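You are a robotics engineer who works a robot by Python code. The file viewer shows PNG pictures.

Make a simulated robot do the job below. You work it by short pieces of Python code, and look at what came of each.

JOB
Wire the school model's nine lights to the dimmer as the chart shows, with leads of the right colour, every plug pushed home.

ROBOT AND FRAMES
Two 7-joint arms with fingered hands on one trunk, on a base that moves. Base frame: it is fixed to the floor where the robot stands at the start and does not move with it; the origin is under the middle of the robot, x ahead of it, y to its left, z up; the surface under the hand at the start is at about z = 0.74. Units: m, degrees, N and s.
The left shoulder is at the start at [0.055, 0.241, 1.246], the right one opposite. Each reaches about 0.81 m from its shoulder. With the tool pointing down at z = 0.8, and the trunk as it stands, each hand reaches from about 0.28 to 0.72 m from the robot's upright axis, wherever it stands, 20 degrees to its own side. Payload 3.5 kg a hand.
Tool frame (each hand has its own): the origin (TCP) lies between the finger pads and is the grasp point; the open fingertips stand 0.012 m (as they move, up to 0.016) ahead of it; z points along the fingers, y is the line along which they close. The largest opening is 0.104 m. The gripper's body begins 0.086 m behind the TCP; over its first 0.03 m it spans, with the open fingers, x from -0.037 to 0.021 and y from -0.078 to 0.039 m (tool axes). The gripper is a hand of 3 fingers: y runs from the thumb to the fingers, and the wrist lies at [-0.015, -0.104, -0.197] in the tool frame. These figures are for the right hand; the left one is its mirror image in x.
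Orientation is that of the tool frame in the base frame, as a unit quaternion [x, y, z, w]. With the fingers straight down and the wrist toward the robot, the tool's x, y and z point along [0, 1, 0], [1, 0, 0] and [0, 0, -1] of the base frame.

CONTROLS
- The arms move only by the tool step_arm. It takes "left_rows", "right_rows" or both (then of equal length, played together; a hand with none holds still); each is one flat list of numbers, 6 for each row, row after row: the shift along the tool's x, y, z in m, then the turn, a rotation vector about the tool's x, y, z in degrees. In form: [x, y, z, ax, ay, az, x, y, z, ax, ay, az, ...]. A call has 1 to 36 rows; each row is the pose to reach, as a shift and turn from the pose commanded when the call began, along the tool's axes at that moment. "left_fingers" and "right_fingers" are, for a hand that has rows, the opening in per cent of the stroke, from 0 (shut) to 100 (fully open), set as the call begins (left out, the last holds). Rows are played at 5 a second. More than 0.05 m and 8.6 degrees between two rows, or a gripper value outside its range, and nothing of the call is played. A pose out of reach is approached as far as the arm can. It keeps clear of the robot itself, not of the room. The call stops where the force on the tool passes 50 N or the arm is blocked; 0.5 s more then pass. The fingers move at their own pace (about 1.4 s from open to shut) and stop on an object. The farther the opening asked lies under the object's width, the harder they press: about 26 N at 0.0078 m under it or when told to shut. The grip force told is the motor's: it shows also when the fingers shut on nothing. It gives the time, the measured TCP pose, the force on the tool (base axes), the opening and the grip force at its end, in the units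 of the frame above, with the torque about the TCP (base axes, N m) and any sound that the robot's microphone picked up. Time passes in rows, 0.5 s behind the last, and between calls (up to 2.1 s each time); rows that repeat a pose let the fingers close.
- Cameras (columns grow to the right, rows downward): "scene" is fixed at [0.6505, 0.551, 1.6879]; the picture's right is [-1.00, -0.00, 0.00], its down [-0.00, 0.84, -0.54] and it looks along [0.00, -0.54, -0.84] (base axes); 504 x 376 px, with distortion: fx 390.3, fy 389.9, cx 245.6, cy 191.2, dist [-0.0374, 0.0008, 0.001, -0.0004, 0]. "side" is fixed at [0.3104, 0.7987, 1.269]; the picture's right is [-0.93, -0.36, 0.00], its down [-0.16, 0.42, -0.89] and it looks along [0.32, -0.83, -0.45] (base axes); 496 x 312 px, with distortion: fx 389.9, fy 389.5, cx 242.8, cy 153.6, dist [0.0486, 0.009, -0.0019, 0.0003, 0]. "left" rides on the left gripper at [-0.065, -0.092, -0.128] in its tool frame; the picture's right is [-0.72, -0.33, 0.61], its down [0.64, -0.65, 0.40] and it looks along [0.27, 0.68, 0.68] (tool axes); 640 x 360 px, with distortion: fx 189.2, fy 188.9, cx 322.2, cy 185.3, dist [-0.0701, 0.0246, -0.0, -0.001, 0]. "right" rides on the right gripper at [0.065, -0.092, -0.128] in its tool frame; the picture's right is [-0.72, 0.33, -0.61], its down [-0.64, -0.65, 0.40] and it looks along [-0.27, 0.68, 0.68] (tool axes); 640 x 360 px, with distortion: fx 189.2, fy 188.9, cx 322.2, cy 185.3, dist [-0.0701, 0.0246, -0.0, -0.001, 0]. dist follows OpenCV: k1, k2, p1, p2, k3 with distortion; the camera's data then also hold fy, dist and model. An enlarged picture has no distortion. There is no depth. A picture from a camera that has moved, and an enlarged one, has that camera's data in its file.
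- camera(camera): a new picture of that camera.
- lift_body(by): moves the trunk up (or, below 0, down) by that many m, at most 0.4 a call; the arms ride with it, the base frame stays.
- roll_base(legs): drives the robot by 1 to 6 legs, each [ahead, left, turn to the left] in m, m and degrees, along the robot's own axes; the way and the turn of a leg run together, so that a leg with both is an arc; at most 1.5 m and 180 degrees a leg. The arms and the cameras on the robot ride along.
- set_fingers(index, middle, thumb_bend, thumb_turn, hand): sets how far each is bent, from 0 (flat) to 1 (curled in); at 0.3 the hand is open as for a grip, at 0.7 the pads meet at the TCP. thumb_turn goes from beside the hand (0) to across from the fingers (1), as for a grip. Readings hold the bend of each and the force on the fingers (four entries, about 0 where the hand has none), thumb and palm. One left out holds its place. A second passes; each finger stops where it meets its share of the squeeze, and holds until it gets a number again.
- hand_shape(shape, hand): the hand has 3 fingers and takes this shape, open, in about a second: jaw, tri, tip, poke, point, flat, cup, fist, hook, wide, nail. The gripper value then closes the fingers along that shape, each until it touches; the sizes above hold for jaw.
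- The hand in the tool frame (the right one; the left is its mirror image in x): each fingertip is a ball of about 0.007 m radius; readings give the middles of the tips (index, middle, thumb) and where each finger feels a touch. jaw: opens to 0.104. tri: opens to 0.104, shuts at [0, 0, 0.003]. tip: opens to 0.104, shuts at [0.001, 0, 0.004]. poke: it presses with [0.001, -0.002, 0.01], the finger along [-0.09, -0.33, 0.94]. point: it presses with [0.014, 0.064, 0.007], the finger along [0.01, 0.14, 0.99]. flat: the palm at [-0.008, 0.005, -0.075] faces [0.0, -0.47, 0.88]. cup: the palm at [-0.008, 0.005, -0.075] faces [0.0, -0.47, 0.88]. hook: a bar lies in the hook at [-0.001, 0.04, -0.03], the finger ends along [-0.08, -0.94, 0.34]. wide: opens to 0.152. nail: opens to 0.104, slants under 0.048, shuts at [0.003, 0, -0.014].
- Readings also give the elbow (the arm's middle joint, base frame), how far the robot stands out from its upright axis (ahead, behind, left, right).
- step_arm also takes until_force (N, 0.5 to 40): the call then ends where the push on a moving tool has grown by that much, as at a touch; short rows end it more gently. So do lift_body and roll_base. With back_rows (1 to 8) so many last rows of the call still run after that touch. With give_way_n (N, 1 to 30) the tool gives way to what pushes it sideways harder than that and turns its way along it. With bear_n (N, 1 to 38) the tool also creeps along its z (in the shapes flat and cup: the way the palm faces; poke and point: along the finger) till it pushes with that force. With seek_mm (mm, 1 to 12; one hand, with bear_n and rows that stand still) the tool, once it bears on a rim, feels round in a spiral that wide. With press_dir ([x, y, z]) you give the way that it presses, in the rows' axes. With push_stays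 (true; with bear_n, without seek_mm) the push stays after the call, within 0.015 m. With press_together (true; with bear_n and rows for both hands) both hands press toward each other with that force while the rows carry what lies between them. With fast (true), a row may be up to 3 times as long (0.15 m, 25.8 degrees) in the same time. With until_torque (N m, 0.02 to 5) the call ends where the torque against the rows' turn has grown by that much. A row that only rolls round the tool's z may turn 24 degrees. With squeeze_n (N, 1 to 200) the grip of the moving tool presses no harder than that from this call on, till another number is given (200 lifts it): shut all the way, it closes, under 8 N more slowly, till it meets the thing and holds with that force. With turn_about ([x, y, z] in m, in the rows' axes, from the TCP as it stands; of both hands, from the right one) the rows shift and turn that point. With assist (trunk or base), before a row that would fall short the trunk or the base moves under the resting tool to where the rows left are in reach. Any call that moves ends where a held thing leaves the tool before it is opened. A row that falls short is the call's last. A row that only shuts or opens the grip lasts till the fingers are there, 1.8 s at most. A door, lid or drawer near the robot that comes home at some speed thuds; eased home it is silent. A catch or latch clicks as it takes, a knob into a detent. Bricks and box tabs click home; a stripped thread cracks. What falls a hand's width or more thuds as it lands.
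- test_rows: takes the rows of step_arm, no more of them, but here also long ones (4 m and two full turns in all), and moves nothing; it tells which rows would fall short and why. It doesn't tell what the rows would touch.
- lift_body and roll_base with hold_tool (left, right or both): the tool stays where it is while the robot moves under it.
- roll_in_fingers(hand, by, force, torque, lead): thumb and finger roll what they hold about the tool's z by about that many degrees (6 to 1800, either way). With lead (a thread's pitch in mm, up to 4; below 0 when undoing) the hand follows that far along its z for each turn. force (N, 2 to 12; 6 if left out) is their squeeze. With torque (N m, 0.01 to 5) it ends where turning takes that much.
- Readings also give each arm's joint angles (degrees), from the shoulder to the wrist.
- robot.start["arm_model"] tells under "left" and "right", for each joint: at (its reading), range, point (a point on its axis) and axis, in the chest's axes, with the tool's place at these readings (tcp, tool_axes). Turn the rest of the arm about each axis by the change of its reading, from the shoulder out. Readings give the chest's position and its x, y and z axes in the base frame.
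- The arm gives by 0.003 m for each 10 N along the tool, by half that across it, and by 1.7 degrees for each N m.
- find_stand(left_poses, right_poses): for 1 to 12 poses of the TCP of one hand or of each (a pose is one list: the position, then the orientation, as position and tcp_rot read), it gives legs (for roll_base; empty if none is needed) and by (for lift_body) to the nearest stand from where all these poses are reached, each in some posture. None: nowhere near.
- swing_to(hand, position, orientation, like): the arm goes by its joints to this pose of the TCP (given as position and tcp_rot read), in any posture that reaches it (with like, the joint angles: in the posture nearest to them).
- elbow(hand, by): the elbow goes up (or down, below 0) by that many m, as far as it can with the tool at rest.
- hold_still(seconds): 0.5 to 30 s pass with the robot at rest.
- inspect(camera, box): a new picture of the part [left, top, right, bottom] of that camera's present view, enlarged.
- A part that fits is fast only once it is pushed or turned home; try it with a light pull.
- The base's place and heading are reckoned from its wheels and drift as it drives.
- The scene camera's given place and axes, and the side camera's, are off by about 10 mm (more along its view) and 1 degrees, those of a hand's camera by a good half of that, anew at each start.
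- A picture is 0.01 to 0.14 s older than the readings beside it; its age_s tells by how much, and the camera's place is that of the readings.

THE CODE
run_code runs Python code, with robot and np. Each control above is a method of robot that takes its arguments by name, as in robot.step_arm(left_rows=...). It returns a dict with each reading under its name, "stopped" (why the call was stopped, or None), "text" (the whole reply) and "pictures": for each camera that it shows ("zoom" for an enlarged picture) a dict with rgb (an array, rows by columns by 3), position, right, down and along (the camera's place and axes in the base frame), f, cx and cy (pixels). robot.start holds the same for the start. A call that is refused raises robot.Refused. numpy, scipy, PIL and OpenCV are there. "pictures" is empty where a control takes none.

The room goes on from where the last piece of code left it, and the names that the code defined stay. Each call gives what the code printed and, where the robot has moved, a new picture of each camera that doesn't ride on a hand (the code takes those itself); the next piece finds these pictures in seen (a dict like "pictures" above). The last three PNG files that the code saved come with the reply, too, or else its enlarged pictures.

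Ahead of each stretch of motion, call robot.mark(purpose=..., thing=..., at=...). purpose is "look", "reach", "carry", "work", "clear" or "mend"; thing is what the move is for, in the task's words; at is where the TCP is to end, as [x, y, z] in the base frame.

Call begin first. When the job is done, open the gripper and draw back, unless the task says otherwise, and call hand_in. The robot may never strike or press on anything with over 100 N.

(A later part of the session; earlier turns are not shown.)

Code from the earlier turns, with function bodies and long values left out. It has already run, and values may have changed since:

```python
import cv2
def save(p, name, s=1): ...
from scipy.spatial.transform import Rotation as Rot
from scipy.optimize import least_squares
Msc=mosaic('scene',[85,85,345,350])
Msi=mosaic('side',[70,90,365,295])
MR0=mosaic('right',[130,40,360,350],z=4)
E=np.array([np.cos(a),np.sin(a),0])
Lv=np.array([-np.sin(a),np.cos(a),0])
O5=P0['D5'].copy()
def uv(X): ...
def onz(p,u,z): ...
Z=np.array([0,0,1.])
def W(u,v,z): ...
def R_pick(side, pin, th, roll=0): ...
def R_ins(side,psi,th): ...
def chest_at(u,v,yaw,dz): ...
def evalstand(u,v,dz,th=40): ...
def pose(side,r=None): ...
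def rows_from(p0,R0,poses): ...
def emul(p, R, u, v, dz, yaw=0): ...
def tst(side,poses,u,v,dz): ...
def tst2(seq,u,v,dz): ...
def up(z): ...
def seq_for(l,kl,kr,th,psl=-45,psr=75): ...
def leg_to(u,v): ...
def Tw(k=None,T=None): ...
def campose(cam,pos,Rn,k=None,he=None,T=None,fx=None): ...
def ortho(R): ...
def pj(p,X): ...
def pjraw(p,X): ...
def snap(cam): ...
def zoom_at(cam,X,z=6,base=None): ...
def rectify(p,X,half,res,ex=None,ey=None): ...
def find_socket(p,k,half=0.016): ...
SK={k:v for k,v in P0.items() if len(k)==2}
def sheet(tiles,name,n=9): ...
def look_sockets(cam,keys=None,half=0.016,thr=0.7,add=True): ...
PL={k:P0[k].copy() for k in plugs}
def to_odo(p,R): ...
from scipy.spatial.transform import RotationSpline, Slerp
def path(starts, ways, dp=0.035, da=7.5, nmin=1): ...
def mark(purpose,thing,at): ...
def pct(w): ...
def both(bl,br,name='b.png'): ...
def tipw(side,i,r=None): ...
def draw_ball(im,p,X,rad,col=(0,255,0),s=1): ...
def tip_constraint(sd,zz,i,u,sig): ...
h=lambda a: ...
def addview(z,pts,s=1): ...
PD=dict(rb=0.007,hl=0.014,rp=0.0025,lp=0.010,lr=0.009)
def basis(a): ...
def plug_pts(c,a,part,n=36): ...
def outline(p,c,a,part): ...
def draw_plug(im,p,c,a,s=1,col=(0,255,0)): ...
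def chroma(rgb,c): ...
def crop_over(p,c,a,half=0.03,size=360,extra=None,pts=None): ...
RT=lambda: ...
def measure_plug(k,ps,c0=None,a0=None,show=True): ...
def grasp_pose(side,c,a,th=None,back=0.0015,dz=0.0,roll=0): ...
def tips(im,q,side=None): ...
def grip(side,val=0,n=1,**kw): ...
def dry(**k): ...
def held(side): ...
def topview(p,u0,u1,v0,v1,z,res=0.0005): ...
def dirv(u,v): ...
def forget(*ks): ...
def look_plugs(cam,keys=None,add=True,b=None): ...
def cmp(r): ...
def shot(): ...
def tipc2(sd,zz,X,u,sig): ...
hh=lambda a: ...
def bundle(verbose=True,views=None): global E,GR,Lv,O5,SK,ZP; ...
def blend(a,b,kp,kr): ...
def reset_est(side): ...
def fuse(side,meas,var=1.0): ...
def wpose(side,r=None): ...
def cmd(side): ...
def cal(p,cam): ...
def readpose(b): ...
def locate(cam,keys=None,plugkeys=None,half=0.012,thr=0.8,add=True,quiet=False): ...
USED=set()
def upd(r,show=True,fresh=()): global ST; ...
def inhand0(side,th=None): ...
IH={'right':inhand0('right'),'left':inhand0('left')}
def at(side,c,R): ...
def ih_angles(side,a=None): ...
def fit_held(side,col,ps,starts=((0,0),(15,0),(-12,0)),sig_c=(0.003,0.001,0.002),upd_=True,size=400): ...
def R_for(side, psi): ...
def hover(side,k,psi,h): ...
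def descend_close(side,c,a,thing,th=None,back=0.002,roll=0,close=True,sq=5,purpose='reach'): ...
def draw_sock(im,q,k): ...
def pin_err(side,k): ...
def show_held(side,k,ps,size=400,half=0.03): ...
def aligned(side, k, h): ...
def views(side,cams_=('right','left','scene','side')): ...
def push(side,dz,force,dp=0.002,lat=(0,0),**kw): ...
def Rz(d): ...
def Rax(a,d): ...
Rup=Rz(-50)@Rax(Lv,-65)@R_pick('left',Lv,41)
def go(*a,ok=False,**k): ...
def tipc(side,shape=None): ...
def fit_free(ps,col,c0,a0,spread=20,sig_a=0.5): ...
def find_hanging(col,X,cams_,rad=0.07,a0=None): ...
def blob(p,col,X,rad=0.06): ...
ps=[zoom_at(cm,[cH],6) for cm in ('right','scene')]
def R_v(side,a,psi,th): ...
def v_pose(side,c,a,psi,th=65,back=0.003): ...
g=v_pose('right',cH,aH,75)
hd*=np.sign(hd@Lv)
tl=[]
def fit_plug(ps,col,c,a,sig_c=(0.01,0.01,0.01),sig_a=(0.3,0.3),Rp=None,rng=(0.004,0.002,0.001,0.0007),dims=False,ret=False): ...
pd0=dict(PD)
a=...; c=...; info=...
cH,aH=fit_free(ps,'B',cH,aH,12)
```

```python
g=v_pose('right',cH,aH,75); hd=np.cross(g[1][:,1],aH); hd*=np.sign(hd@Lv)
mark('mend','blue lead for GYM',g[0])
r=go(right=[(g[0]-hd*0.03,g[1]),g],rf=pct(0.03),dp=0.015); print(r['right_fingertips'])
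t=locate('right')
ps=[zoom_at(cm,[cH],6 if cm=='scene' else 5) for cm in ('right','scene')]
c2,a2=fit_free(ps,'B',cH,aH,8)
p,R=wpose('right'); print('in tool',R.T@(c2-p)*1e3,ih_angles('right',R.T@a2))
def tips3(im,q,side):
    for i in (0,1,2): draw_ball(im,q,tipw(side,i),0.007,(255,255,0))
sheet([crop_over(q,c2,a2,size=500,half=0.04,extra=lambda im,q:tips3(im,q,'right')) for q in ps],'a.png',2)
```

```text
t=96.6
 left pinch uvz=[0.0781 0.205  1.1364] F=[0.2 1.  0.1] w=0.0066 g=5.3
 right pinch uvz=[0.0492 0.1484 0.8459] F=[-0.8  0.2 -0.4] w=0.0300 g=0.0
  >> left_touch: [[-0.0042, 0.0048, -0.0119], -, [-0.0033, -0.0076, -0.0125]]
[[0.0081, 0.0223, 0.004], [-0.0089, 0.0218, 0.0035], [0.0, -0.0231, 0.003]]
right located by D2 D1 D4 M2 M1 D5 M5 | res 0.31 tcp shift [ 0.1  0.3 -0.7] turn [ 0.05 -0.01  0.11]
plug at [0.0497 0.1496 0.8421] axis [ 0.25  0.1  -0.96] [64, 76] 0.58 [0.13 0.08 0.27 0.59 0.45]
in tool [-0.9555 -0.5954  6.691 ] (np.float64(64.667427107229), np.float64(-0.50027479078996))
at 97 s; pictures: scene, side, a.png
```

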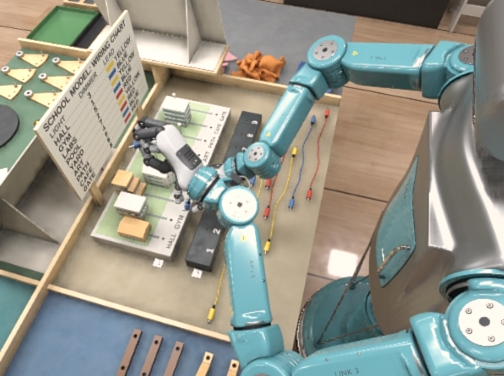

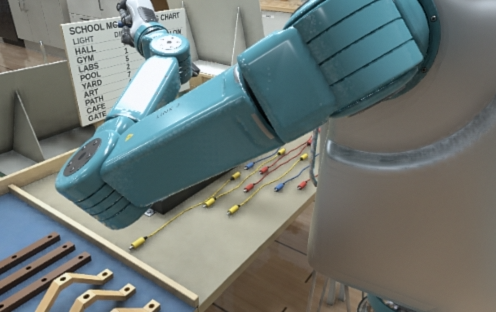

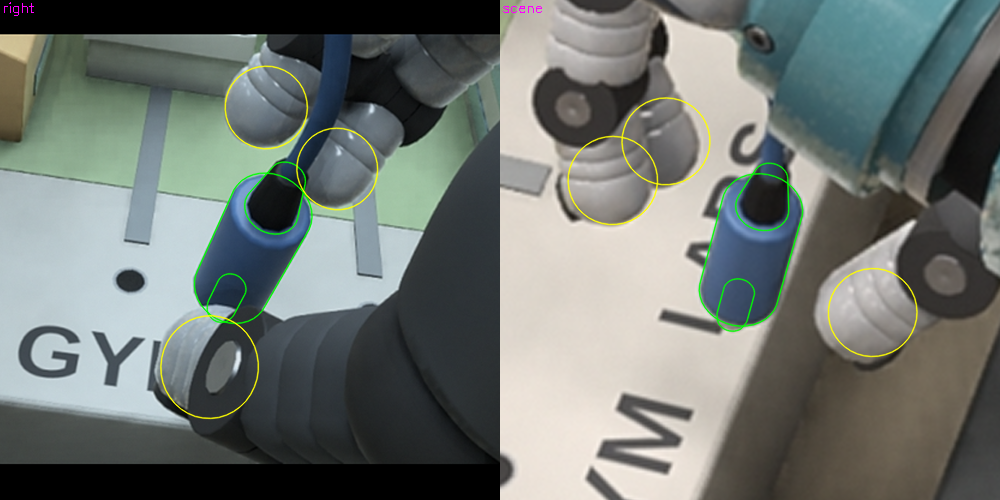

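```python
r=grip('right',0,n=6,squeeze_n=14); print(r['right_fingertips'],r['right_finger forces'])
p,R=wpose('right'); IH['right']=(R.T@(c2-p)+[0,0.002,0],R.T@a2)
def fit_held(side,col,ps,starts=((0,0),(10,0),(-10,0)),sig_c=(0.003,0.002,0.002),upd_=True,size=400,yaws=(0,)):
    p,R=wpose(side); c0,a0=held(side); pin=p+R@tipc(side); best=None; sg=-1 if side=='right' else 1
    for dth,ds in starts:
      for yw in yaws:
        Q=Rot.from_rotvec(R[:,1]*np.radians(-sg*dth)+np.cross(a0,R[:,1])*np.radians(yw)).as_matrix(); a=Q@a0; c=pin+Q@(c0-pin)+a*ds
        Rp=ortho(np.array([a,R[:,1],np.cross(a,R[:,1])]).T)
        try: c,a,info=fit_plug(ps,col,c,a,sig_c=sig_c,sig_a=(0.3,0.3),Rp=Rp,rng=(0.003,0.0015,0.001,0.0006))
        except Exception as e: print(e); continue
        sc=sum(info['n'])*(1.3-info['rms'])
        if best is None or sc>best[0]: best=(sc,c,a,info)
    sc,c,a,info=best; ct,at_=R.T@(c-p),R.T@a
    print(side,'in hand c',np.round(ct*1e3,1),'theta,yaw',np.round(ih_angles(side,at_),1),'pinch from front %.1f'%(1e3*(PD['hl']+(c-pin)@a)),info['n'],'%.2f'%info['rms'],info['sd'],'| tilt u,v',np.round(np.degrees(np.arcsin([a@E,a@Lv])),1))
    if upd_: IH[side]=(ct,at_)
    return [crop_over(q,c,a,size=size,half=0.032) for q in ps]
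P=views('right',('right','scene')); tl=fit_held('right','B',list(P.values()),yaws=(0,10,-10))
r=upd(robot.hold_still(seconds=2)); print(r['right_fingertips'],r['right_finger forces'])
P=views('right',('right','scene')); tl+=fit_held('right','B',list(P.values())); sheet(tl,'a.png',4)
```

```text
t=99.2
 left pinch uvz=[0.0781 0.205  1.1364] F=[ 0.1 -0.  -0.2] w=0.0066 g=6.0
 right pinch uvz=[0.0493 0.1487 0.8453] F=[-0.1  0.3 -0.1] w=0.0055 g=13.3
  >> left_touch: [[-0.0044, 0.0051, -0.0122], -, [-0.0035, -0.008, -0.0132]]
  >> right_touch: [[0.0057, 0.0052, 0.0027], [-0.0051, 0.0038, 0.0085], [0.0012, -0.0062, 0.0035]]
[[0.0091, 0.0095, 0.0042], [-0.0085, 0.0064, 0.0038], [0.0001, -0.0109, 0.0019]] [7.0, 4.7, 0.0, 0.1, 10.4, 0.0]
right in hand c [0.8 1.1 6.8] theta,yaw [78.2 -6.7] pinch from front 15.8 [46, 62] 0.76 [0.27 0.12 0.09 0.86 0.86] | tilt u,v [11.  20.1]
t=101.3
 left pinch uvz=[0.0781 0.205  1.1364] F=[ 0.  -0.1 -0.4] w=0.0066 g=5.3
 right pinch uvz=[0.0493 0.1487 0.8453] F=[-0.1 -0.  -0.1] w=0.0050 g=14.4
  >> left_touch: [[-0.0044, 0.0048, -0.0119], -, [-0.0034, -0.0082, -0.0126]]
  >> right_touch: [[0.0057, 0.0063, 0.0033], [-0.0038, 0.0039, 0.0086], [0.0013, -0.0063, 0.0026]]
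[[0.0091, 0.0095, 0.0042], [-0.008, 0.0065, 0.0035], [0.0001, -0.0109, 0.0019]] [9.0, 7.7, 0.0, 0.0, 12.2, 0.0]
right in hand c [1.2 1.1 7. ] theta,yaw [81.4 -7.7] pinch from front 16.0 [51, 67] 0.75 [0.22 0.13 0.14 0.72 0.75] | tilt u,v [10.5 23.5]
at 101 s; pictures: scene, side, a.png
```

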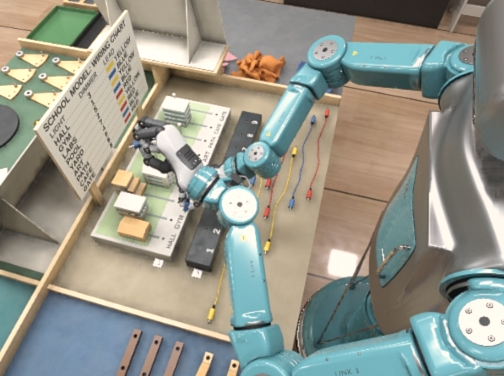

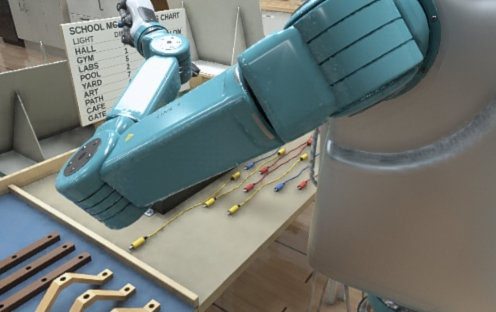

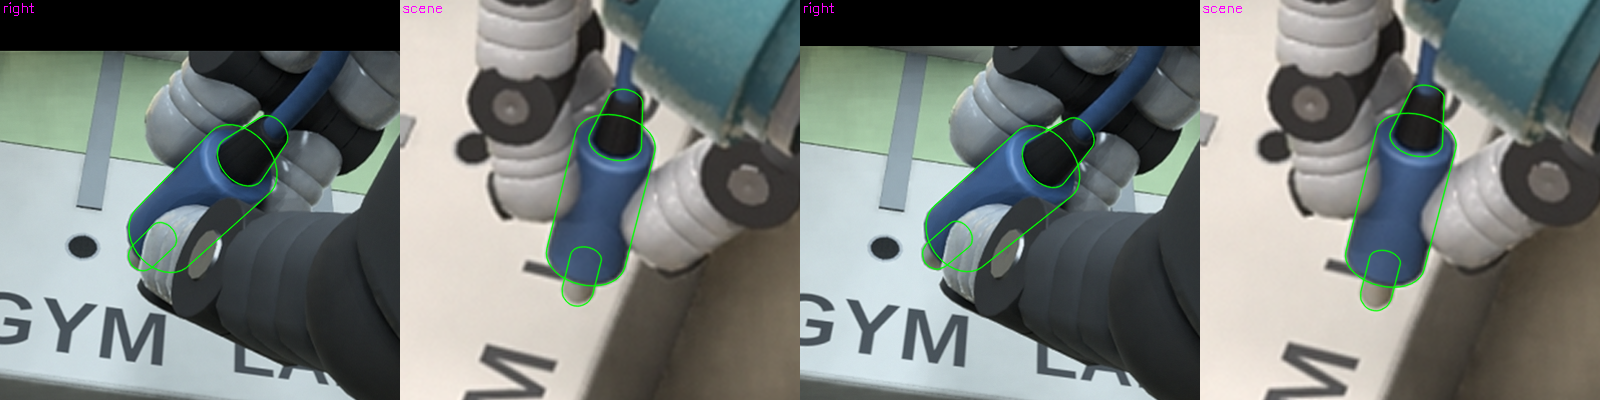

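```python
def upright(side,k,h,psi=None):
    if psi is None: return aligned(side,k,h)
    return hover(side,k,psi,h)
Rl2=Rz(-10)@Rup
Lt=at('left',W(0.06,0.31,1.02),Rl2)
g=hover('right','M2',80,0.006)
print(dry(left=[Lt,Lt],right=[(g[0]+up(0.02),g[1]),g]))
mark('carry','blue plug into GYM',g[0])
r=go(left=[at('left',W(0.07,0.28,1.05),Rl2),Lt],right=[(g[0]+up(0.02),g[1]),g],dp=0.02,da=5)
t=locate('right')
P=views('right'); fit_held('right','B',[P['right'],P['scene'],P['side']]); pin_err('right','M2')
sheet(show_held('right','M2',P.values()),'a.png',4)
```

```text
7 rows: every row is in reach
t=103.3
 left pinch uvz=[0.0543 0.3111 1.0202] F=[-0.8  0.2  0.6] w=0.0066 g=5.7
 right pinch uvz=[0.095  0.1656 0.8111] F=[ 0.2 -0.5 -0.3] w=0.0045 g=14.0
  >> left_touch: [[-0.004, 0.0042, -0.0124], -, [-0.0032, -0.0088, -0.0117]]
  >> right_touch: [[0.0062, 0.0062, 0.0029], [-0.0029, 0.0027, 0.0072], [0.0005, -0.0061, 0.0033]]
right located by D1 M1 M4 M5 M6 M7 | res 0.38 tcp shift [0.6 0.5 0.1] turn [-0.01 -0.03 -0.13]
right in hand c [0.9 1.  7.9] theta,yaw [81.9 -6.1] pinch from front 17.0 [51, 39, 48] 0.52 [0.23 0.19 0.12 0.79 0.55] | tilt u,v [1.8 0.2]
right M2 pin tip - socket (u,v,z) mm [ 1.  -0.4  5.4] tilt [1.8 0.2]
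at 103 s; pictures: scene, side, a.png
```

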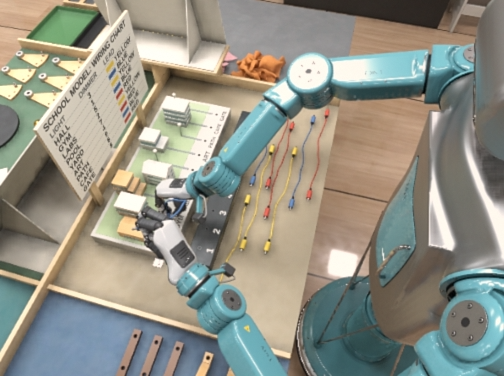

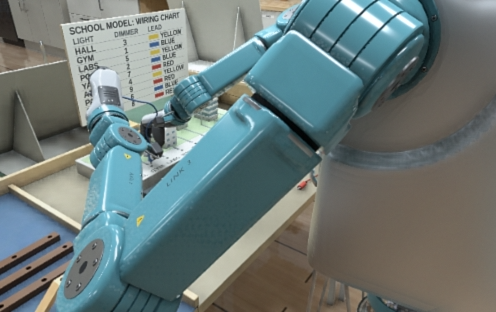

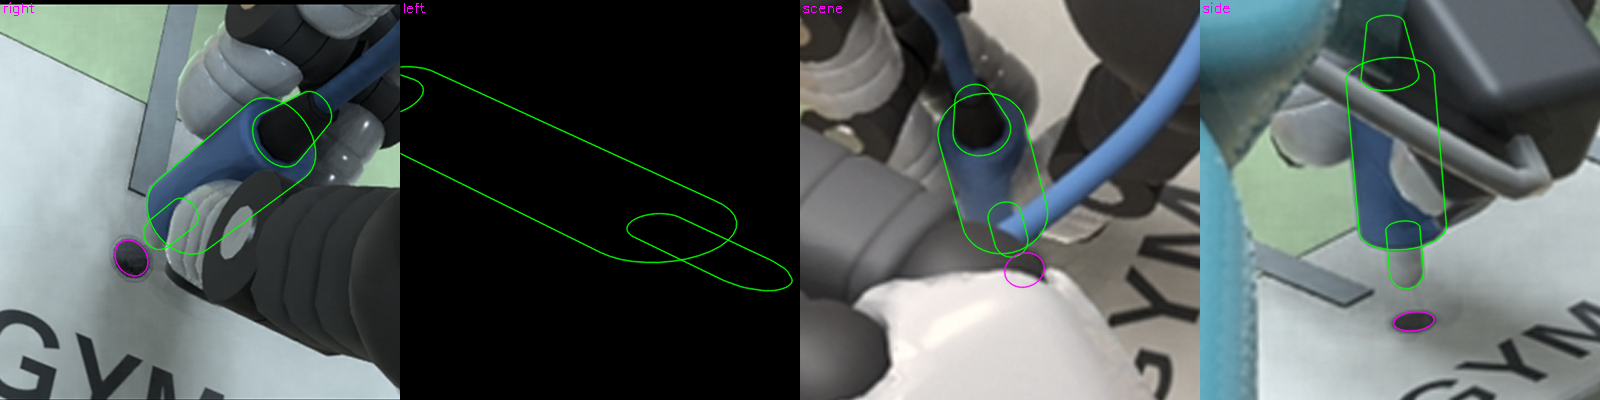

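```python
def depth(side,k):
    c,a=held(side); return -1e3*(c+a*(PD['hl']+PD['lp'])-SK[k])[2]
mark('work','blue plug into GYM',aligned('right','M2',-0.01)[0])
g=aligned('right','M2',0)
first=True
for d in (0.002,0.004,0.0055,0.007,0.0085,0.010,0.0115):
    way=[(g[0]+up(0.002),g[1]),(g[0]-up(d),g[1])] if first else [(g[0]-up(d),g[1])]; first=False
    r=go(right=way,dp=0.003,hold=2,test=False,show=False,until_force=14)
    F=np.array(r.get('right_mean force',r['right_ft_force']))
    print('cmd depth %.1f'%(d*1e3),'read %.1f'%(1e3*(g[0][2]-pose('right')[0][2])),'F',np.round(F@RT(),1),r['right_finger forces'],r['stopped'],[l for l in r['text'].split('\n') if 'sound' in l or 'hear' in l or 'click' in l])
    if r['stopped'] or F[2]>12: break
t=locate('right')
P=views('right',('right','scene','side')); fit_held('right','B',list(P.values()),starts=((0,0),(0,-0.002),(0,-0.004))); pin_err('right','M2')
sheet(show_held('right','M2',P.values()),'a.png',3)
```

```text
cmd depth 2.0 read 1.9 F [ 0.1 -0.6  1. ] [7.1, 4.6, 0.0, 0.0, 8.0, 0.0] None []
cmd depth 4.0 read 2.2 F [-1.  -0.2  2.4] [8.0, 4.2, 0.0, 0.0, 11.8, 0.1] None []
cmd depth 5.5 read 4.1 F [-0.6 -1.3  3. ] [8.9, 4.7, 0.0, 0.1, 12.9, 0.0] None []
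cmd depth 7.0 read 5.6 F [-1.1 -1.4  4.8] [11.7, 8.6, 0.1, 0.0, 13.0, 0.0] None []
cmd depth 8.5 read 4.8 F [-0.8 -1.5  6.5] [11.5, 8.2, 0.0, 0.0, 13.3, 0.1] None []
cmd depth 10.0 read 5.4 F [-0.5 -1.9  7.3] [14.2, 14.1, 0.1, 0.0, 13.7, 0.1] None []
cmd depth 11.5 read 10.8 F [-3.  -4.1 10.7] [9.3, 8.9, 0.1, 0.0, 15.2, 0.0] None ['heard: snap']
right located by D1 M1 M4 M5 M6 | res 0.25 tcp shift [ 1.1  1.3 -0.1] turn [ 0.02 -0.04 -0.07]
right in hand c [0.9 1.  6.7] theta,yaw [80.5 -8.7] pinch from front 15.8 [52, 16, 56] 0.52 [0.28 0.28 0.15 1.13 0.59] | tilt u,v [-2.8 -0.9]
right M2 pin tip - socket (u,v,z) mm [ -0.2  -0.4 -10.1] tilt [-2.8 -0.9]
at 110 s; pictures: scene, side, a.png
```

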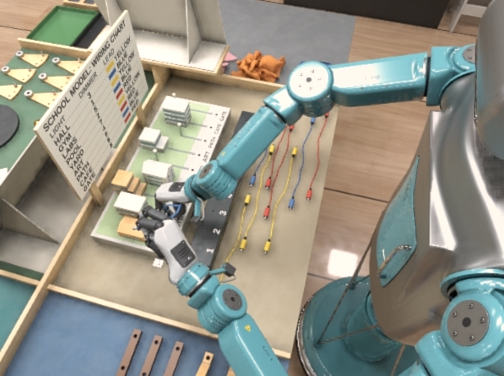

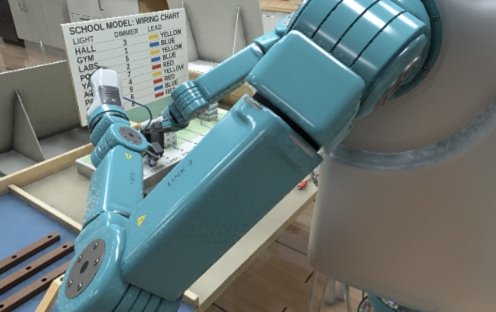

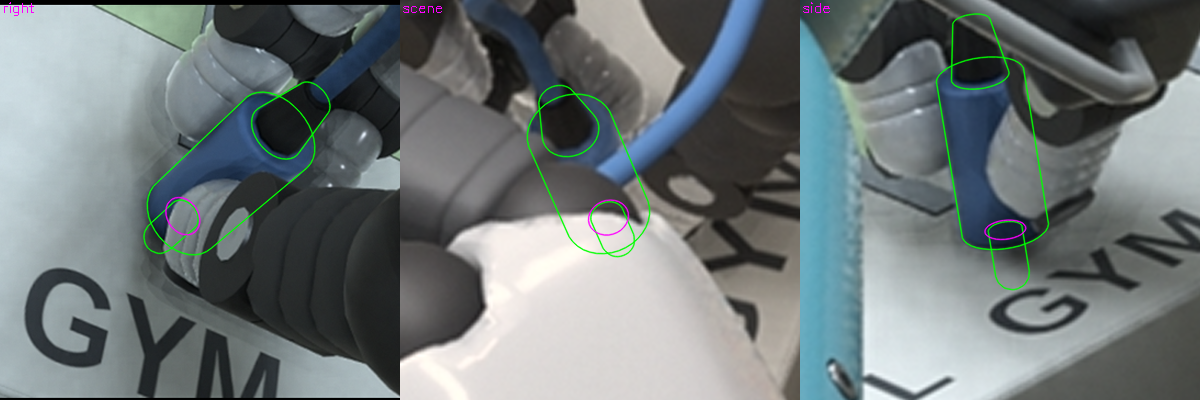

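```python
p,R=wpose('right')
mark('work','blue plug in GYM',p+up(0.003))
r=go(right=[(p+up(0.003),R)],dp=0.0015,hold=2,test=False); print(r['right_finger forces'])
```

```text
t=111.4
 left pinch uvz=[0.0543 0.3111 1.0202] F=[-0.1 -0.2 -0.2] w=0.0067 g=4.9
 right pinch uvz=[0.0963 0.1667 0.7974] F=[-2.6 -3.1  6.3] w=0.0049 g=13.8
  >> left_touch: [[-0.0048, 0.0051, -0.0122], -, [-0.0039, -0.0085, -0.0131]]
  >> right_touch: [[0.0074, 0.004, 0.0027], [-0.0045, 0.0026, 0.0082], [0.001, -0.0062, 0.0036]]
[9.0, 8.0, 0.0, 0.0, 13.8, 0.1]
at 111 s; pictures: scene, side
```

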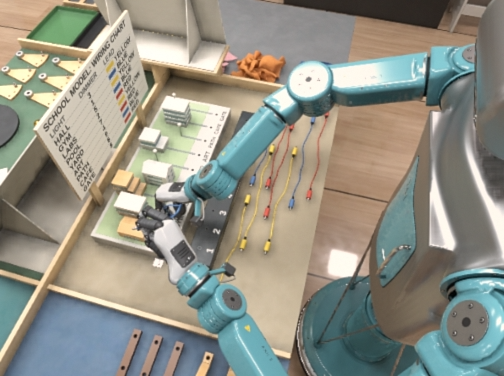

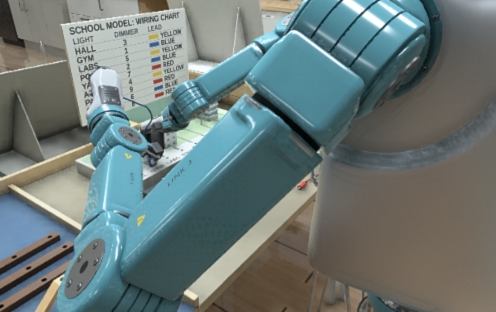

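```python
print(r['text'])
t=locate('right')
P=views('right',('right','scene','side')); fit_held('right','B',list(P.values()),starts=((0,0),(0,0.002),(0,0.004))); pin_err('right','M2')
sheet(show_held('right','M2',P.values())+[crop_over(q,SK['M2']+up(0.012),None,size=400,half=0.025) for q in P.values()],'a.png',3)
save(zoom_at('side',[W(0.06,0.17,0.9)],2.5),'b.png',2)
```

```text
t: 111.4
left_position: [0.8534, 0.1923, 1.018]
left_tcp_rot: [0.757, 0.296, 0.362, 0.458]
left_ft_force: [0.3, 0.0, -0.9]
left_mean force: [-0.18, -0.12, -0.17]
left_wrist_torque: [0.03, -0.01, -0.02]
left_width: 0.0067
left_gripper_force: 4.9
left_shape: nail
left_bend: [0.75, 1.0, 0.5, 1.0]
left_finger forces: [3.9, 0.1, 0.0, 0.0, 4.2, 0.1]
left_fingertips: [[-0.0042, 0.0092, -0.013], [0.0076, -0.0022, -0.0579], [-0.0039, -0.0144, -0.0152]]
left_touch: [[-0.0048, 0.0051, -0.0122], -, [-0.0039, -0.0085, -0.0131]]
left_joint angles: [34.7, 37.6, -43.6, 102.5, -81.7, -18.6, 107.2]
left_elbow: [0.5163, 0.5612, 0.9777]
right_position: [0.8432, 0.0466, 0.7986]
right_tcp_rot: [0.834, 0.544, 0.087, 0.008]
right_ft_force: [-3.8, -2.9, 6.6]
right_mean force: [-3.27, -2.38, 6.34]
right_wrist_torque: [-0.05, 0.04, -0.02]
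right_width: 0.0049
right_gripper_force: 13.8
right_shape: tri
right_bend: [0.69, 0.71, 0.66, 1.0]
right_finger forces: [9.0, 8.0, 0.0, 0.0, 13.8, 0.1]
right_fingertips: [[0.0107, 0.0085, 0.0036], [-0.0093, 0.0046, 0.0029], [-0.0009, -0.0117, 0.0022]]
right_touch: [[0.0074, 0.004, 0.0027], [-0.0045, 0.0026, 0.0082], [0.001, -0.0062, 0.0036]]
right_joint angles: [82.5, 1.8, -111.8, 56.1, 38.4, -49.4, 99.3]
right_elbow: [0.5112, -0.088, 1.1053]
right joints allow a turn about the tool's z of: [30.0, -50.0]
trunk travel left (down, up): [-0.292, 0.462]
robot x, y, heading: [0.2212, 0.2181, -14.3]
stands out: [0.685, 0.24, 0.486, 0.303]
chest position: [0.2683, 0.203, 1.1974]
chest axes: [[0.9601, -0.2456, -0.1338], [0.2479, 0.9688, 0.0003], [0.1295, -0.0334, 0.991]]
right located by D1 M1 M4 M5 M6 | res 0.17 tcp shift [-0.1  0.4 -2.5] turn [-0.03  0.04  0.18]
right in hand c [0.7 1.1 7.2] theta,yaw [80.4 -7.6] pinch from front 16.2 [53, 15, 62] 0.58 [0.27 0.29 0.14 1.04 0.57] | tilt u,v [-1.7 -1.3]
right M2 pin tip - socket (u,v,z) mm [  0.1  -0.5 -10.3] tilt [-1.7 -1.3]
at 111 s; pictures: a.png, b.png
```

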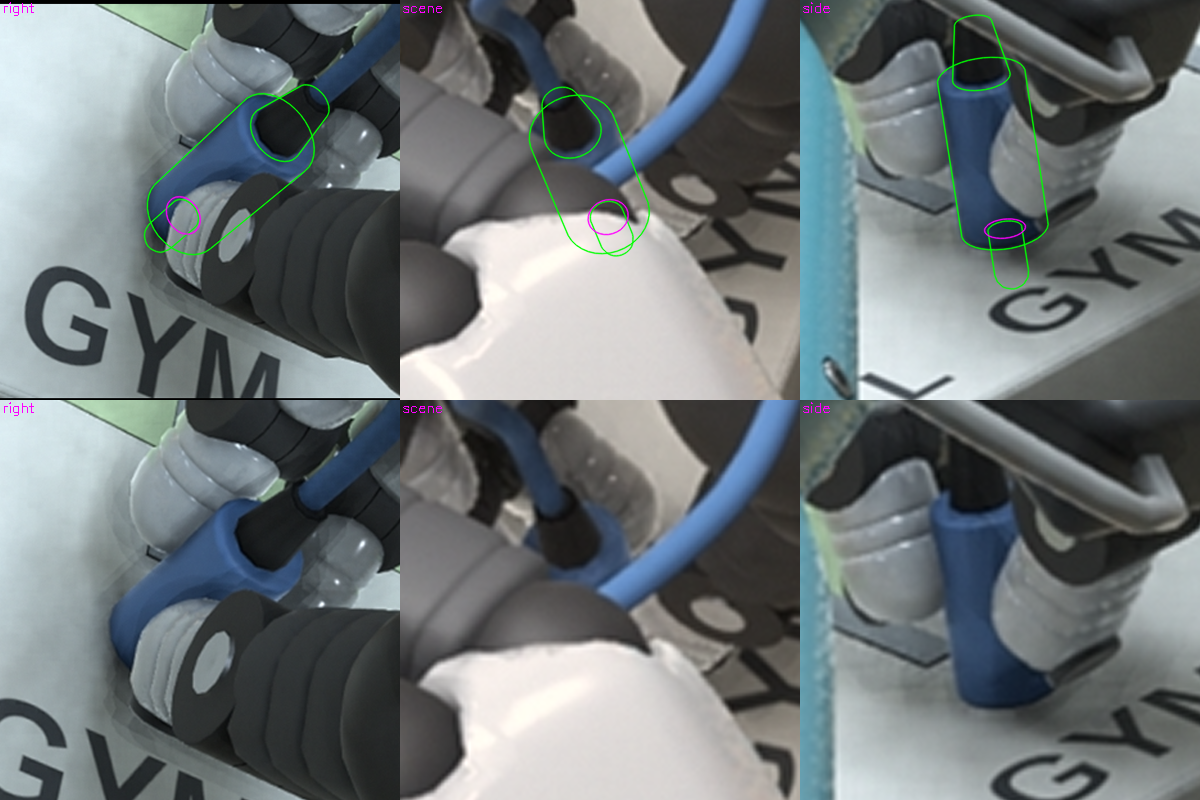

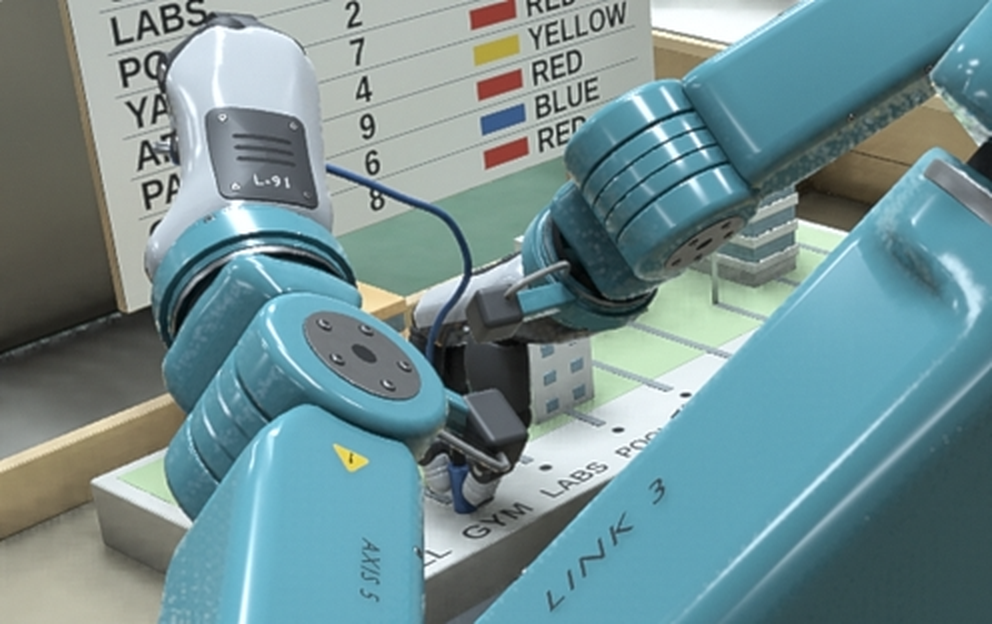

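```python
p,R=wpose('right')
r=go(right=[(p+up(0.008),R)],dp=0.002,test=False,until_force=9); print(r['right_finger forces'])
t=locate('right')
P=views('right',('right','side')); fit_held('right','B',list(P.values()),starts=((0,0),(0,0.002),(0,0.004))); pin_err('right','M2')
```

```text
t=112.8
 left pinch uvz=[0.0543 0.3111 1.0202] F=[ 0.3 -0.   0.3] w=0.0067 g=6.0
 right pinch uvz=[0.0945 0.1653 0.7955] F=[-1.4 -2.1  0.4] w=0.0039 g=14.2
  >> left_touch: [[-0.0055, 0.005, -0.0115], -, [-0.0039, -0.0084, -0.0129]]
  >> right_touch: [[0.0072, 0.0047, 0.0025], [-0.0046, 0.0028, 0.008], [0.0006, -0.0059, 0.0029]]
[9.3, 6.8, 0.1, 0.0, 11.2, 0.0]
right located by D1 M1 M4 M5 M6 | res 0.20 tcp shift [1.4 2.2 0.2] turn [ 0.12 -0.07 -0.06]
right in hand c [0.4 0.6 7.8] theta,yaw [80.7 -4.5] pinch from front 17.0 [54, 63] 0.57 [0.32 0.36 0.18 1.26 0.69] | tilt u,v [ 1.  -1.7]
right M2 pin tip - socket (u,v,z) mm [  0.3  -0.4 -10.1] tilt [ 1.  -1.7]
at 113 s; pictures: scene, side, 727_zoom.png, 729_zoom.png, 731_zoom.png
```

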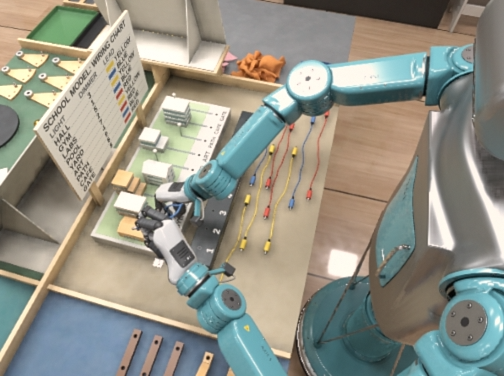

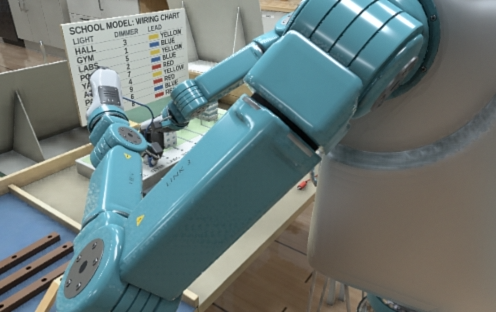

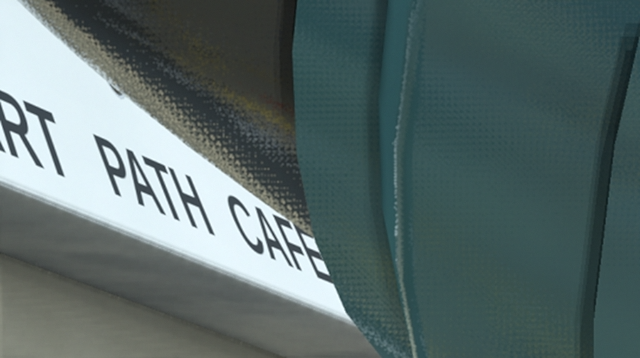

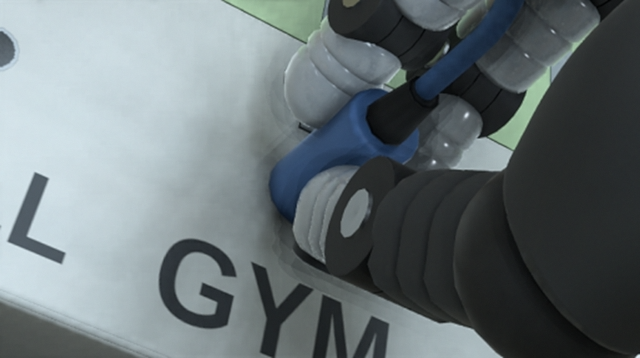

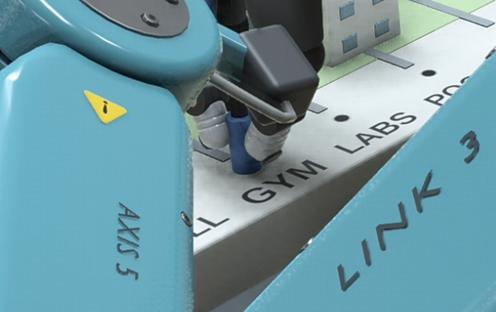

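```python
def rel(side,dw,n=2,hold=0,**kw):
    # shift the commanded pose by a world vector, in n rows
    R=wpose(side)[1]; d=R.T@np.array(dw); rows=[]
    for i in list(range(1,n+1))+[n]*hold: rows+=[float(x) for x in np.r_[d*i/n,0,0,0]]
    return robot.step_arm(**{side+'_rows':rows},**kw)
r=upd(rel('right',up(0.0035),2,2))
P=views('right',('right','side')); fit_held('right','B',list(P.values()),starts=((0,0),)); pin_err('right','M2')
sheet(show_held('right','M2',P.values()),'a.png',2)
```

```text
t=113.7
 left pinch uvz=[0.0543 0.3111 1.0202] F=[-0. -0.  0.] w=0.0067 g=4.8
 right pinch uvz=[0.0943 0.1663 0.7999] F=[-1.4 -2.7 -2. ] w=0.0028 g=14.2
  >> left_touch: [[-0.0053, 0.0052, -0.0121], -, [-0.0039, -0.0075, -0.0139]]
  >> right_touch: [[0.006, 0.0049, 0.0031], [-0.0056, 0.0028, 0.0078], [0.0006, -0.0055, 0.0031]]
right in hand c [ 0.7  2.2 10.2] theta,yaw [85.8 -3.5] pinch from front 19.4 [35, 46] 0.90 [0.46 0.49 0.26 1.76 1.06] | tilt u,v [2.9 3.1]
right M2 pin tip - socket (u,v,z) mm [ 1.5  0.6 -8.2] tilt [2.9 3.1]
at 114 s; pictures: scene, side, a.png
```

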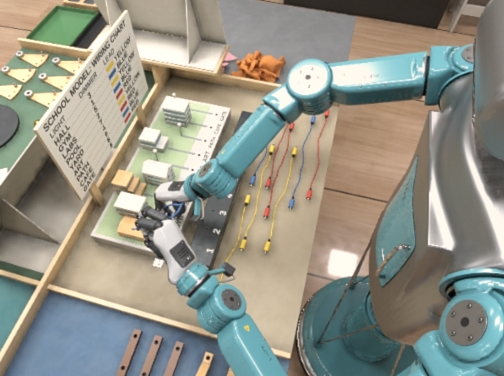

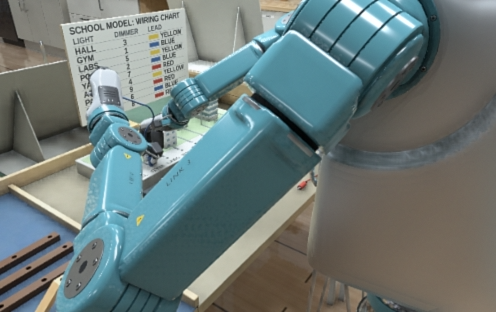

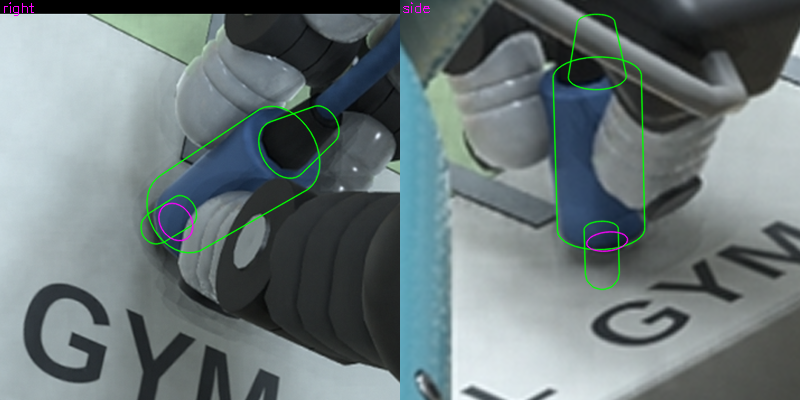

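```python
USED.add('M2')
t=locate('right',add=False)
pr,Rr=wpose('right'); pl,Rl=wpose('left')
Rring=R_ins('right',112,58)
Xh=at('left',W(0.0,0.335,0.835),R_ins('left',-62,38))
right=[(pr,Rr),(pr-Lv*0.035+up(0.004),Rr),(W(0.07,0.105,0.86),R_ins('right',92,72)),(W(0.06,0.13,0.97),Rring)]
Rm_=Slerp([0,1],Rot.from_matrix([Rl,Xh[1]]))(0.45).as_matrix()
left=[(pl,Rl),(pl-up(0.005),Rl),at('left',W(0.03,0.335,0.94),Rm_),Xh]
print(dry(left=left[1:],right=right[1:],dp=0.02,da=6))
mark('clear','blue plug in GYM',right[-1][0])
r=grip('right',pct(0.032),n=1)
r=go(left=left[1:],right=right[1:],dp=0.02,da=6)
t=locate('right')+locate('left')
X=W(0.05,0.25,0.88)
ps=[zoom_at(cm,[X],3.5 if cm in('scene','side') else 1.3) for cm in ('right','left','scene','side')]
sheet([crop_over(q,X,None,size=560,half=0.14) for q in ps],'a.png',2)
```

```text
right located by D1 M1 M4 M5 M6 | res 0.12 tcp shift [ 1.4  1.3 -0.6] turn [ 0.   -0.02  0.02]
18 rows: every row is in reach
t=115.1
 left pinch uvz=[0.0543 0.3111 1.0202] F=[-0.2 -0.  -0.1] w=0.0067 g=5.4
 right pinch uvz=[0.0958 0.1676 0.7992] F=[-0.4 -0.8 -2.5] w=0.0308 g=0.1
  >> left_touch: [[-0.005, 0.005, -0.0115], -, [-0.004, -0.0076, -0.0135]]
t=119.1
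 left pinch uvz=[-0.0027  0.3382  0.8384] F=[ 0.6  0.1 -0.4] w=0.0066 g=5.4
 right pinch uvz=[0.059  0.1318 0.9688] F=[-1.  -0.2  0.3] w=0.0309 g=0.2
  >> left_touch: [[-0.0044, 0.0055, -0.0121], -, [-0.0038, -0.008, -0.012]]
right located by D2 M3 D1 M5 M1 | res 0.25 tcp shift [ 1.1 -0.2  2. ] turn [ 0.01 -0.04 -0.15]
left located by D1 D2 M1 D3 D4 M3 M4 D5 M5 M6 M7 | res 0.34 tcp shift [ 0.3  0.1 -0.1] turn [ 0.18 -0.13  0.19]
at 119 s; pictures: scene, side, a.png
```

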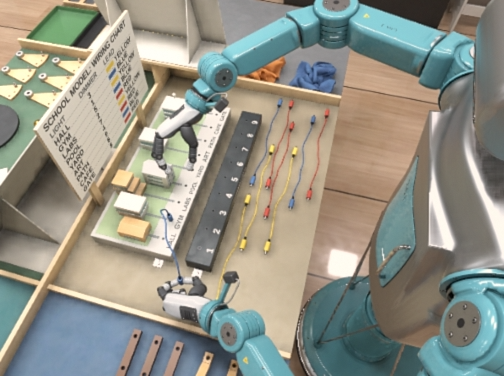

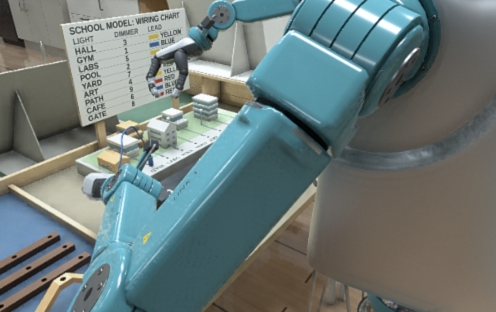

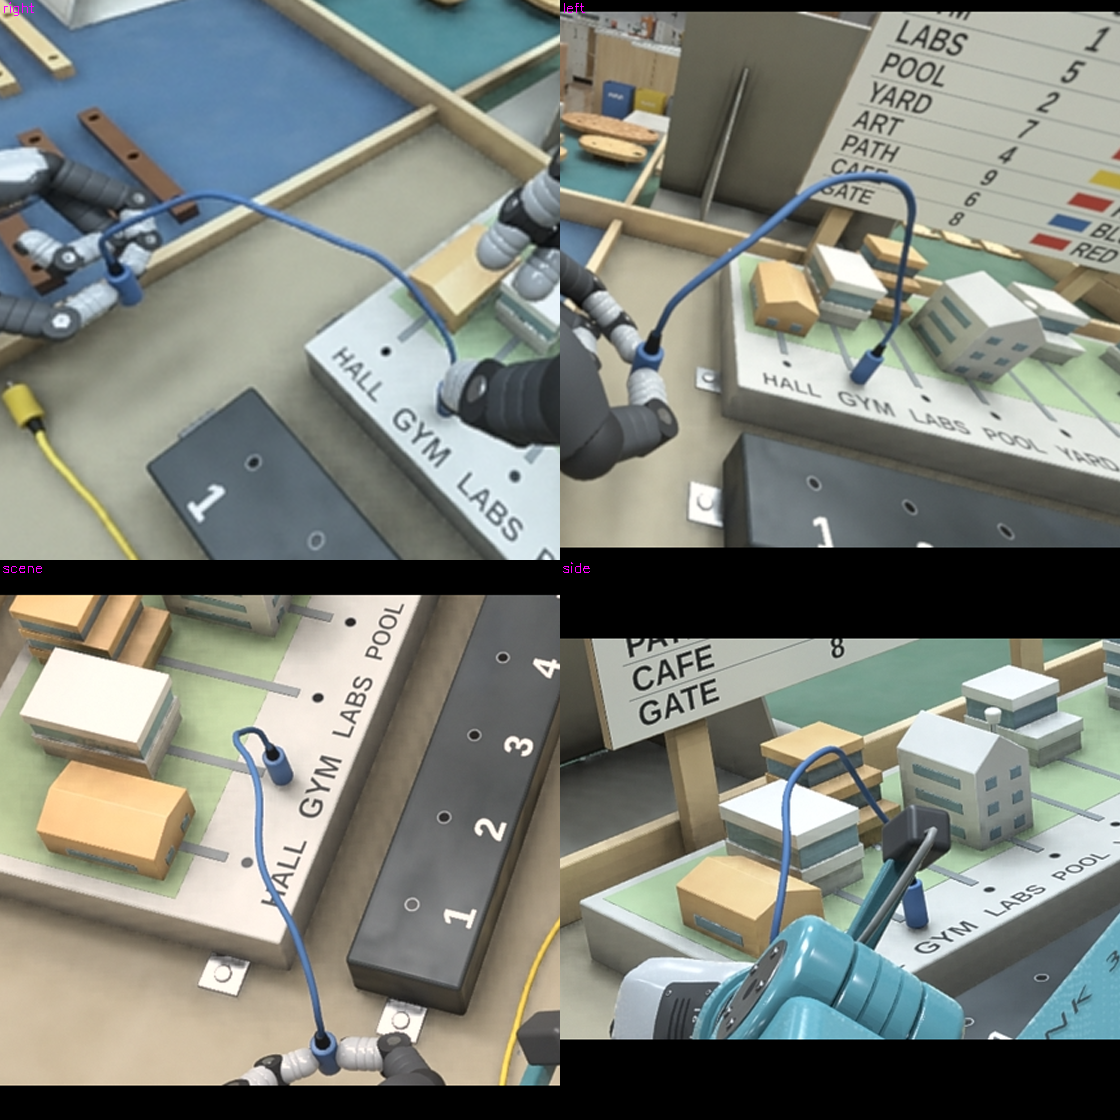

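```python
def carve(ps,col,box,step=0.002,need=None,dil=0.002):
    (u0,u1),(v0,v1),(z0,z1)=box
    U,V,Zz=np.meshgrid(np.arange(u0,u1,step),np.arange(v0,v1,step),np.arange(z0,z1,step),indexing='ij')
    G=np.c_[U.ravel(),V.ravel(),Zz.ravel()]; X=np.r_[O5[:2],0]+G@RT().T; cnt=np.zeros(len(X),int)
    for p in ps:
        mm=((X.mean(0)-p['position'])@p['along'])/p['f']; k=int(2*dil/mm)|1
        m=cv2.dilate((chroma(p['rgb'],col)>{'B':0.17,'R':0.17,'Y':0.23}[col]).astype(np.uint8),np.ones((k,k)))
        u=np.round(pj(p,X)).astype(int); ok=(u[:,0]>=0)&(u[:,1]>=0)&(u[:,0]<m.shape[1])&(u[:,1]<m.shape[0])
        cnt[ok]+=m[u[ok,1],u[ok,0]]
    return G[cnt>=(need or len(ps))]
G=carve(ps[:3],'B',((-0.04,0.14),(0.15,0.36),(0.82,0.97)),dil=0.001)
for v in np.arange(0.17,0.34,0.015):
    s=G[np.abs(G[:,1]-v)<0.002]
    if len(s): print('%.3f'%v,len(s),np.median(s,0),s.std(0))
```

```text
0.185 6 [0.1   0.185 0.858] [0.0009 0.001  0.0014]
0.200 1 [0.094 0.198 0.878] [0. 0. 0.]
0.215 1 [0.084 0.214 0.9  ] [0. 0. 0.]
0.230 3 [0.07  0.228 0.916] [0.0009 0.0009 0.0009]
0.245 3 [0.056 0.244 0.926] [0.0009 0.0009 0.0009]
0.260 4 [0.049 0.259 0.929] [0.001 0.001 0.001]
0.275 9 [0.044 0.274 0.926] [0.0013 0.001  0.0015]
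0.290 9 [0.034 0.288 0.92 ] [0.0011 0.001  0.0017]
0.305 10 [0.018 0.305 0.906] [0.0018 0.001  0.0013]
0.320 14 [0.006 0.319 0.892] [0.0013 0.001  0.0023]
0.335 79 [-0.002  0.336  0.844] [0.0038 0.001  0.0078]
at 119 s; pictures: none, as the robot has not moved
```

```python
Rring=R_ins('right',124,70); Cp=W(0.053,0.25,0.928); pr_=Cp+0.016*Rring[:,2]
right=[(pr_-Rring[:,2]*0.05,Rring),(pr_,Rring)]
print(dry(right=right))
mark('mend','cord of the GYM lead',pr_)
r=go(right=right,rf=pct(0.045),dp=0.025)
t=locate('right')
ps=[zoom_at(cm,[Cp],5 if cm in('scene','side') else 3) for cm in ('right','left','scene')]
sheet([crop_over(q,Cp,None,size=450,half=0.06) for q in ps],'a.png',3)
```

```text
5 rows: every row is in reach
t=120.9
 left pinch uvz=[-0.0024  0.3382  0.8382] F=[ 0.1 -0.4  0.5] w=0.0066 g=5.3
 right pinch uvz=[0.0487 0.2553 0.9104] F=[ 1.   0.2 -0.3] w=0.0433 g=0.1
  >> left_touch: [[-0.0053, 0.0055, -0.0122], -, [-0.0038, -0.0066, -0.0118]]
right located by D1 M3 | res 0.19 tcp shift [-0.6 -0.  -0. ] turn [-0.01  0.01  0.09]
at 121 s; pictures: scene, side, a.png
```

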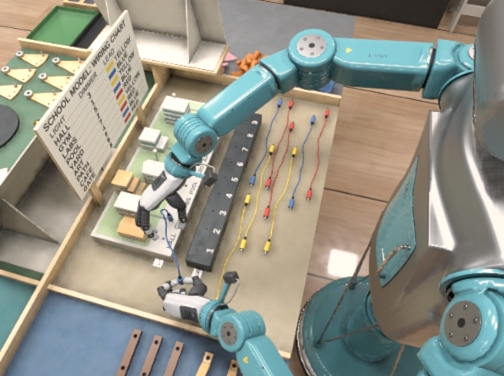

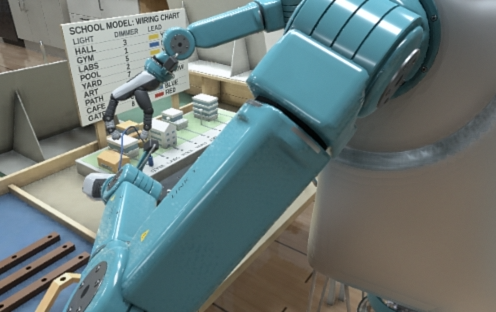

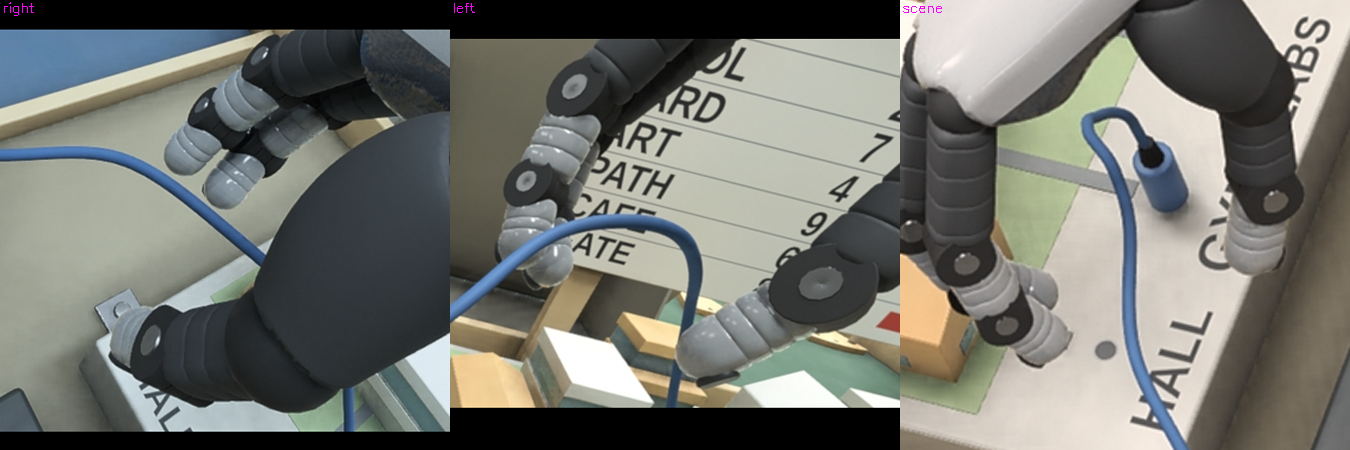

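```python
r=grip('right',0,n=6,squeeze_n=5); print(r['right_fingertips'])
Xh=at('left',W(0.008,0.322,0.81),R_ins('left',-62,40))
mark('mend','blue lead for GYM',Xh[0])
r=go(left=[Xh],dp=0.012,show=False)
r=grip('left',pct(0.03),n=2)
pl,Rl=wpose('left'); hl_=dirv(np.cos(np.radians(-62)),np.sin(np.radians(-62)))
r=go(left=[(pl-hl_*0.035+up(0.01),Rl),(pl-hl_*0.075+up(0.03),R_ins('left',-62,60))],dp=0.025)
r=upd(robot.hand_shape(shape='tri',hand='left'),False)
t=locate('left')
cH,aH,tl=find_hanging('B',W(0.01,0.32,0.80),('left','scene','right')); sheet(tl,'a.png',3); both(snap('left'),snap('right'))
```

```text
t=123.7
 left pinch uvz=[-0.0024  0.3382  0.8382] F=[-0.2  0.1 -0.2] w=0.0066 g=5.3
 right pinch uvz=[0.0481 0.2553 0.9104] F=[ 0.2 -0.1 -0.1] w=0.0003 g=5.5
  >> left_touch: [[-0.0039, 0.0047, -0.0112], -, [-0.0026, -0.0072, -0.0129]]
[[0.0094, 0.0002, 0.0029], [-0.0081, 0.001, 0.0041], [0.0, -0.0063, 0.0036]]
t=126.3
 left pinch uvz=[0.0057 0.3248 0.814 ] F=[-0.   0.3  0.1] w=0.0302 g=0.1
 right pinch uvz=[0.0481 0.2553 0.9104] F=[0.2 0.1 0.1] w=0.0003 g=5.4
t=128.5
 left pinch uvz=[-0.0274  0.3869  0.8468] F=[-0.5  0.5 -0.8] w=0.0303 g=0.1
 right pinch uvz=[0.0481 0.2553 0.9104] F=[-0.3 -0.7 -0.1] w=0.0003 g=5.1
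left located by D1 D2 M1 M3 M4 | res 0.27 tcp shift [ 0.2 -0.6  0.8] turn [-0.09 -0.    0.07]
plug at [0.0203 0.287  0.797 ] axis [ 0.25  0.02 -0.97] [84, 62, 81] 0.56 [0.08 0.06 0.21 0.31 0.33]
at 129 s; pictures: scene, side, a.png, b.png
```

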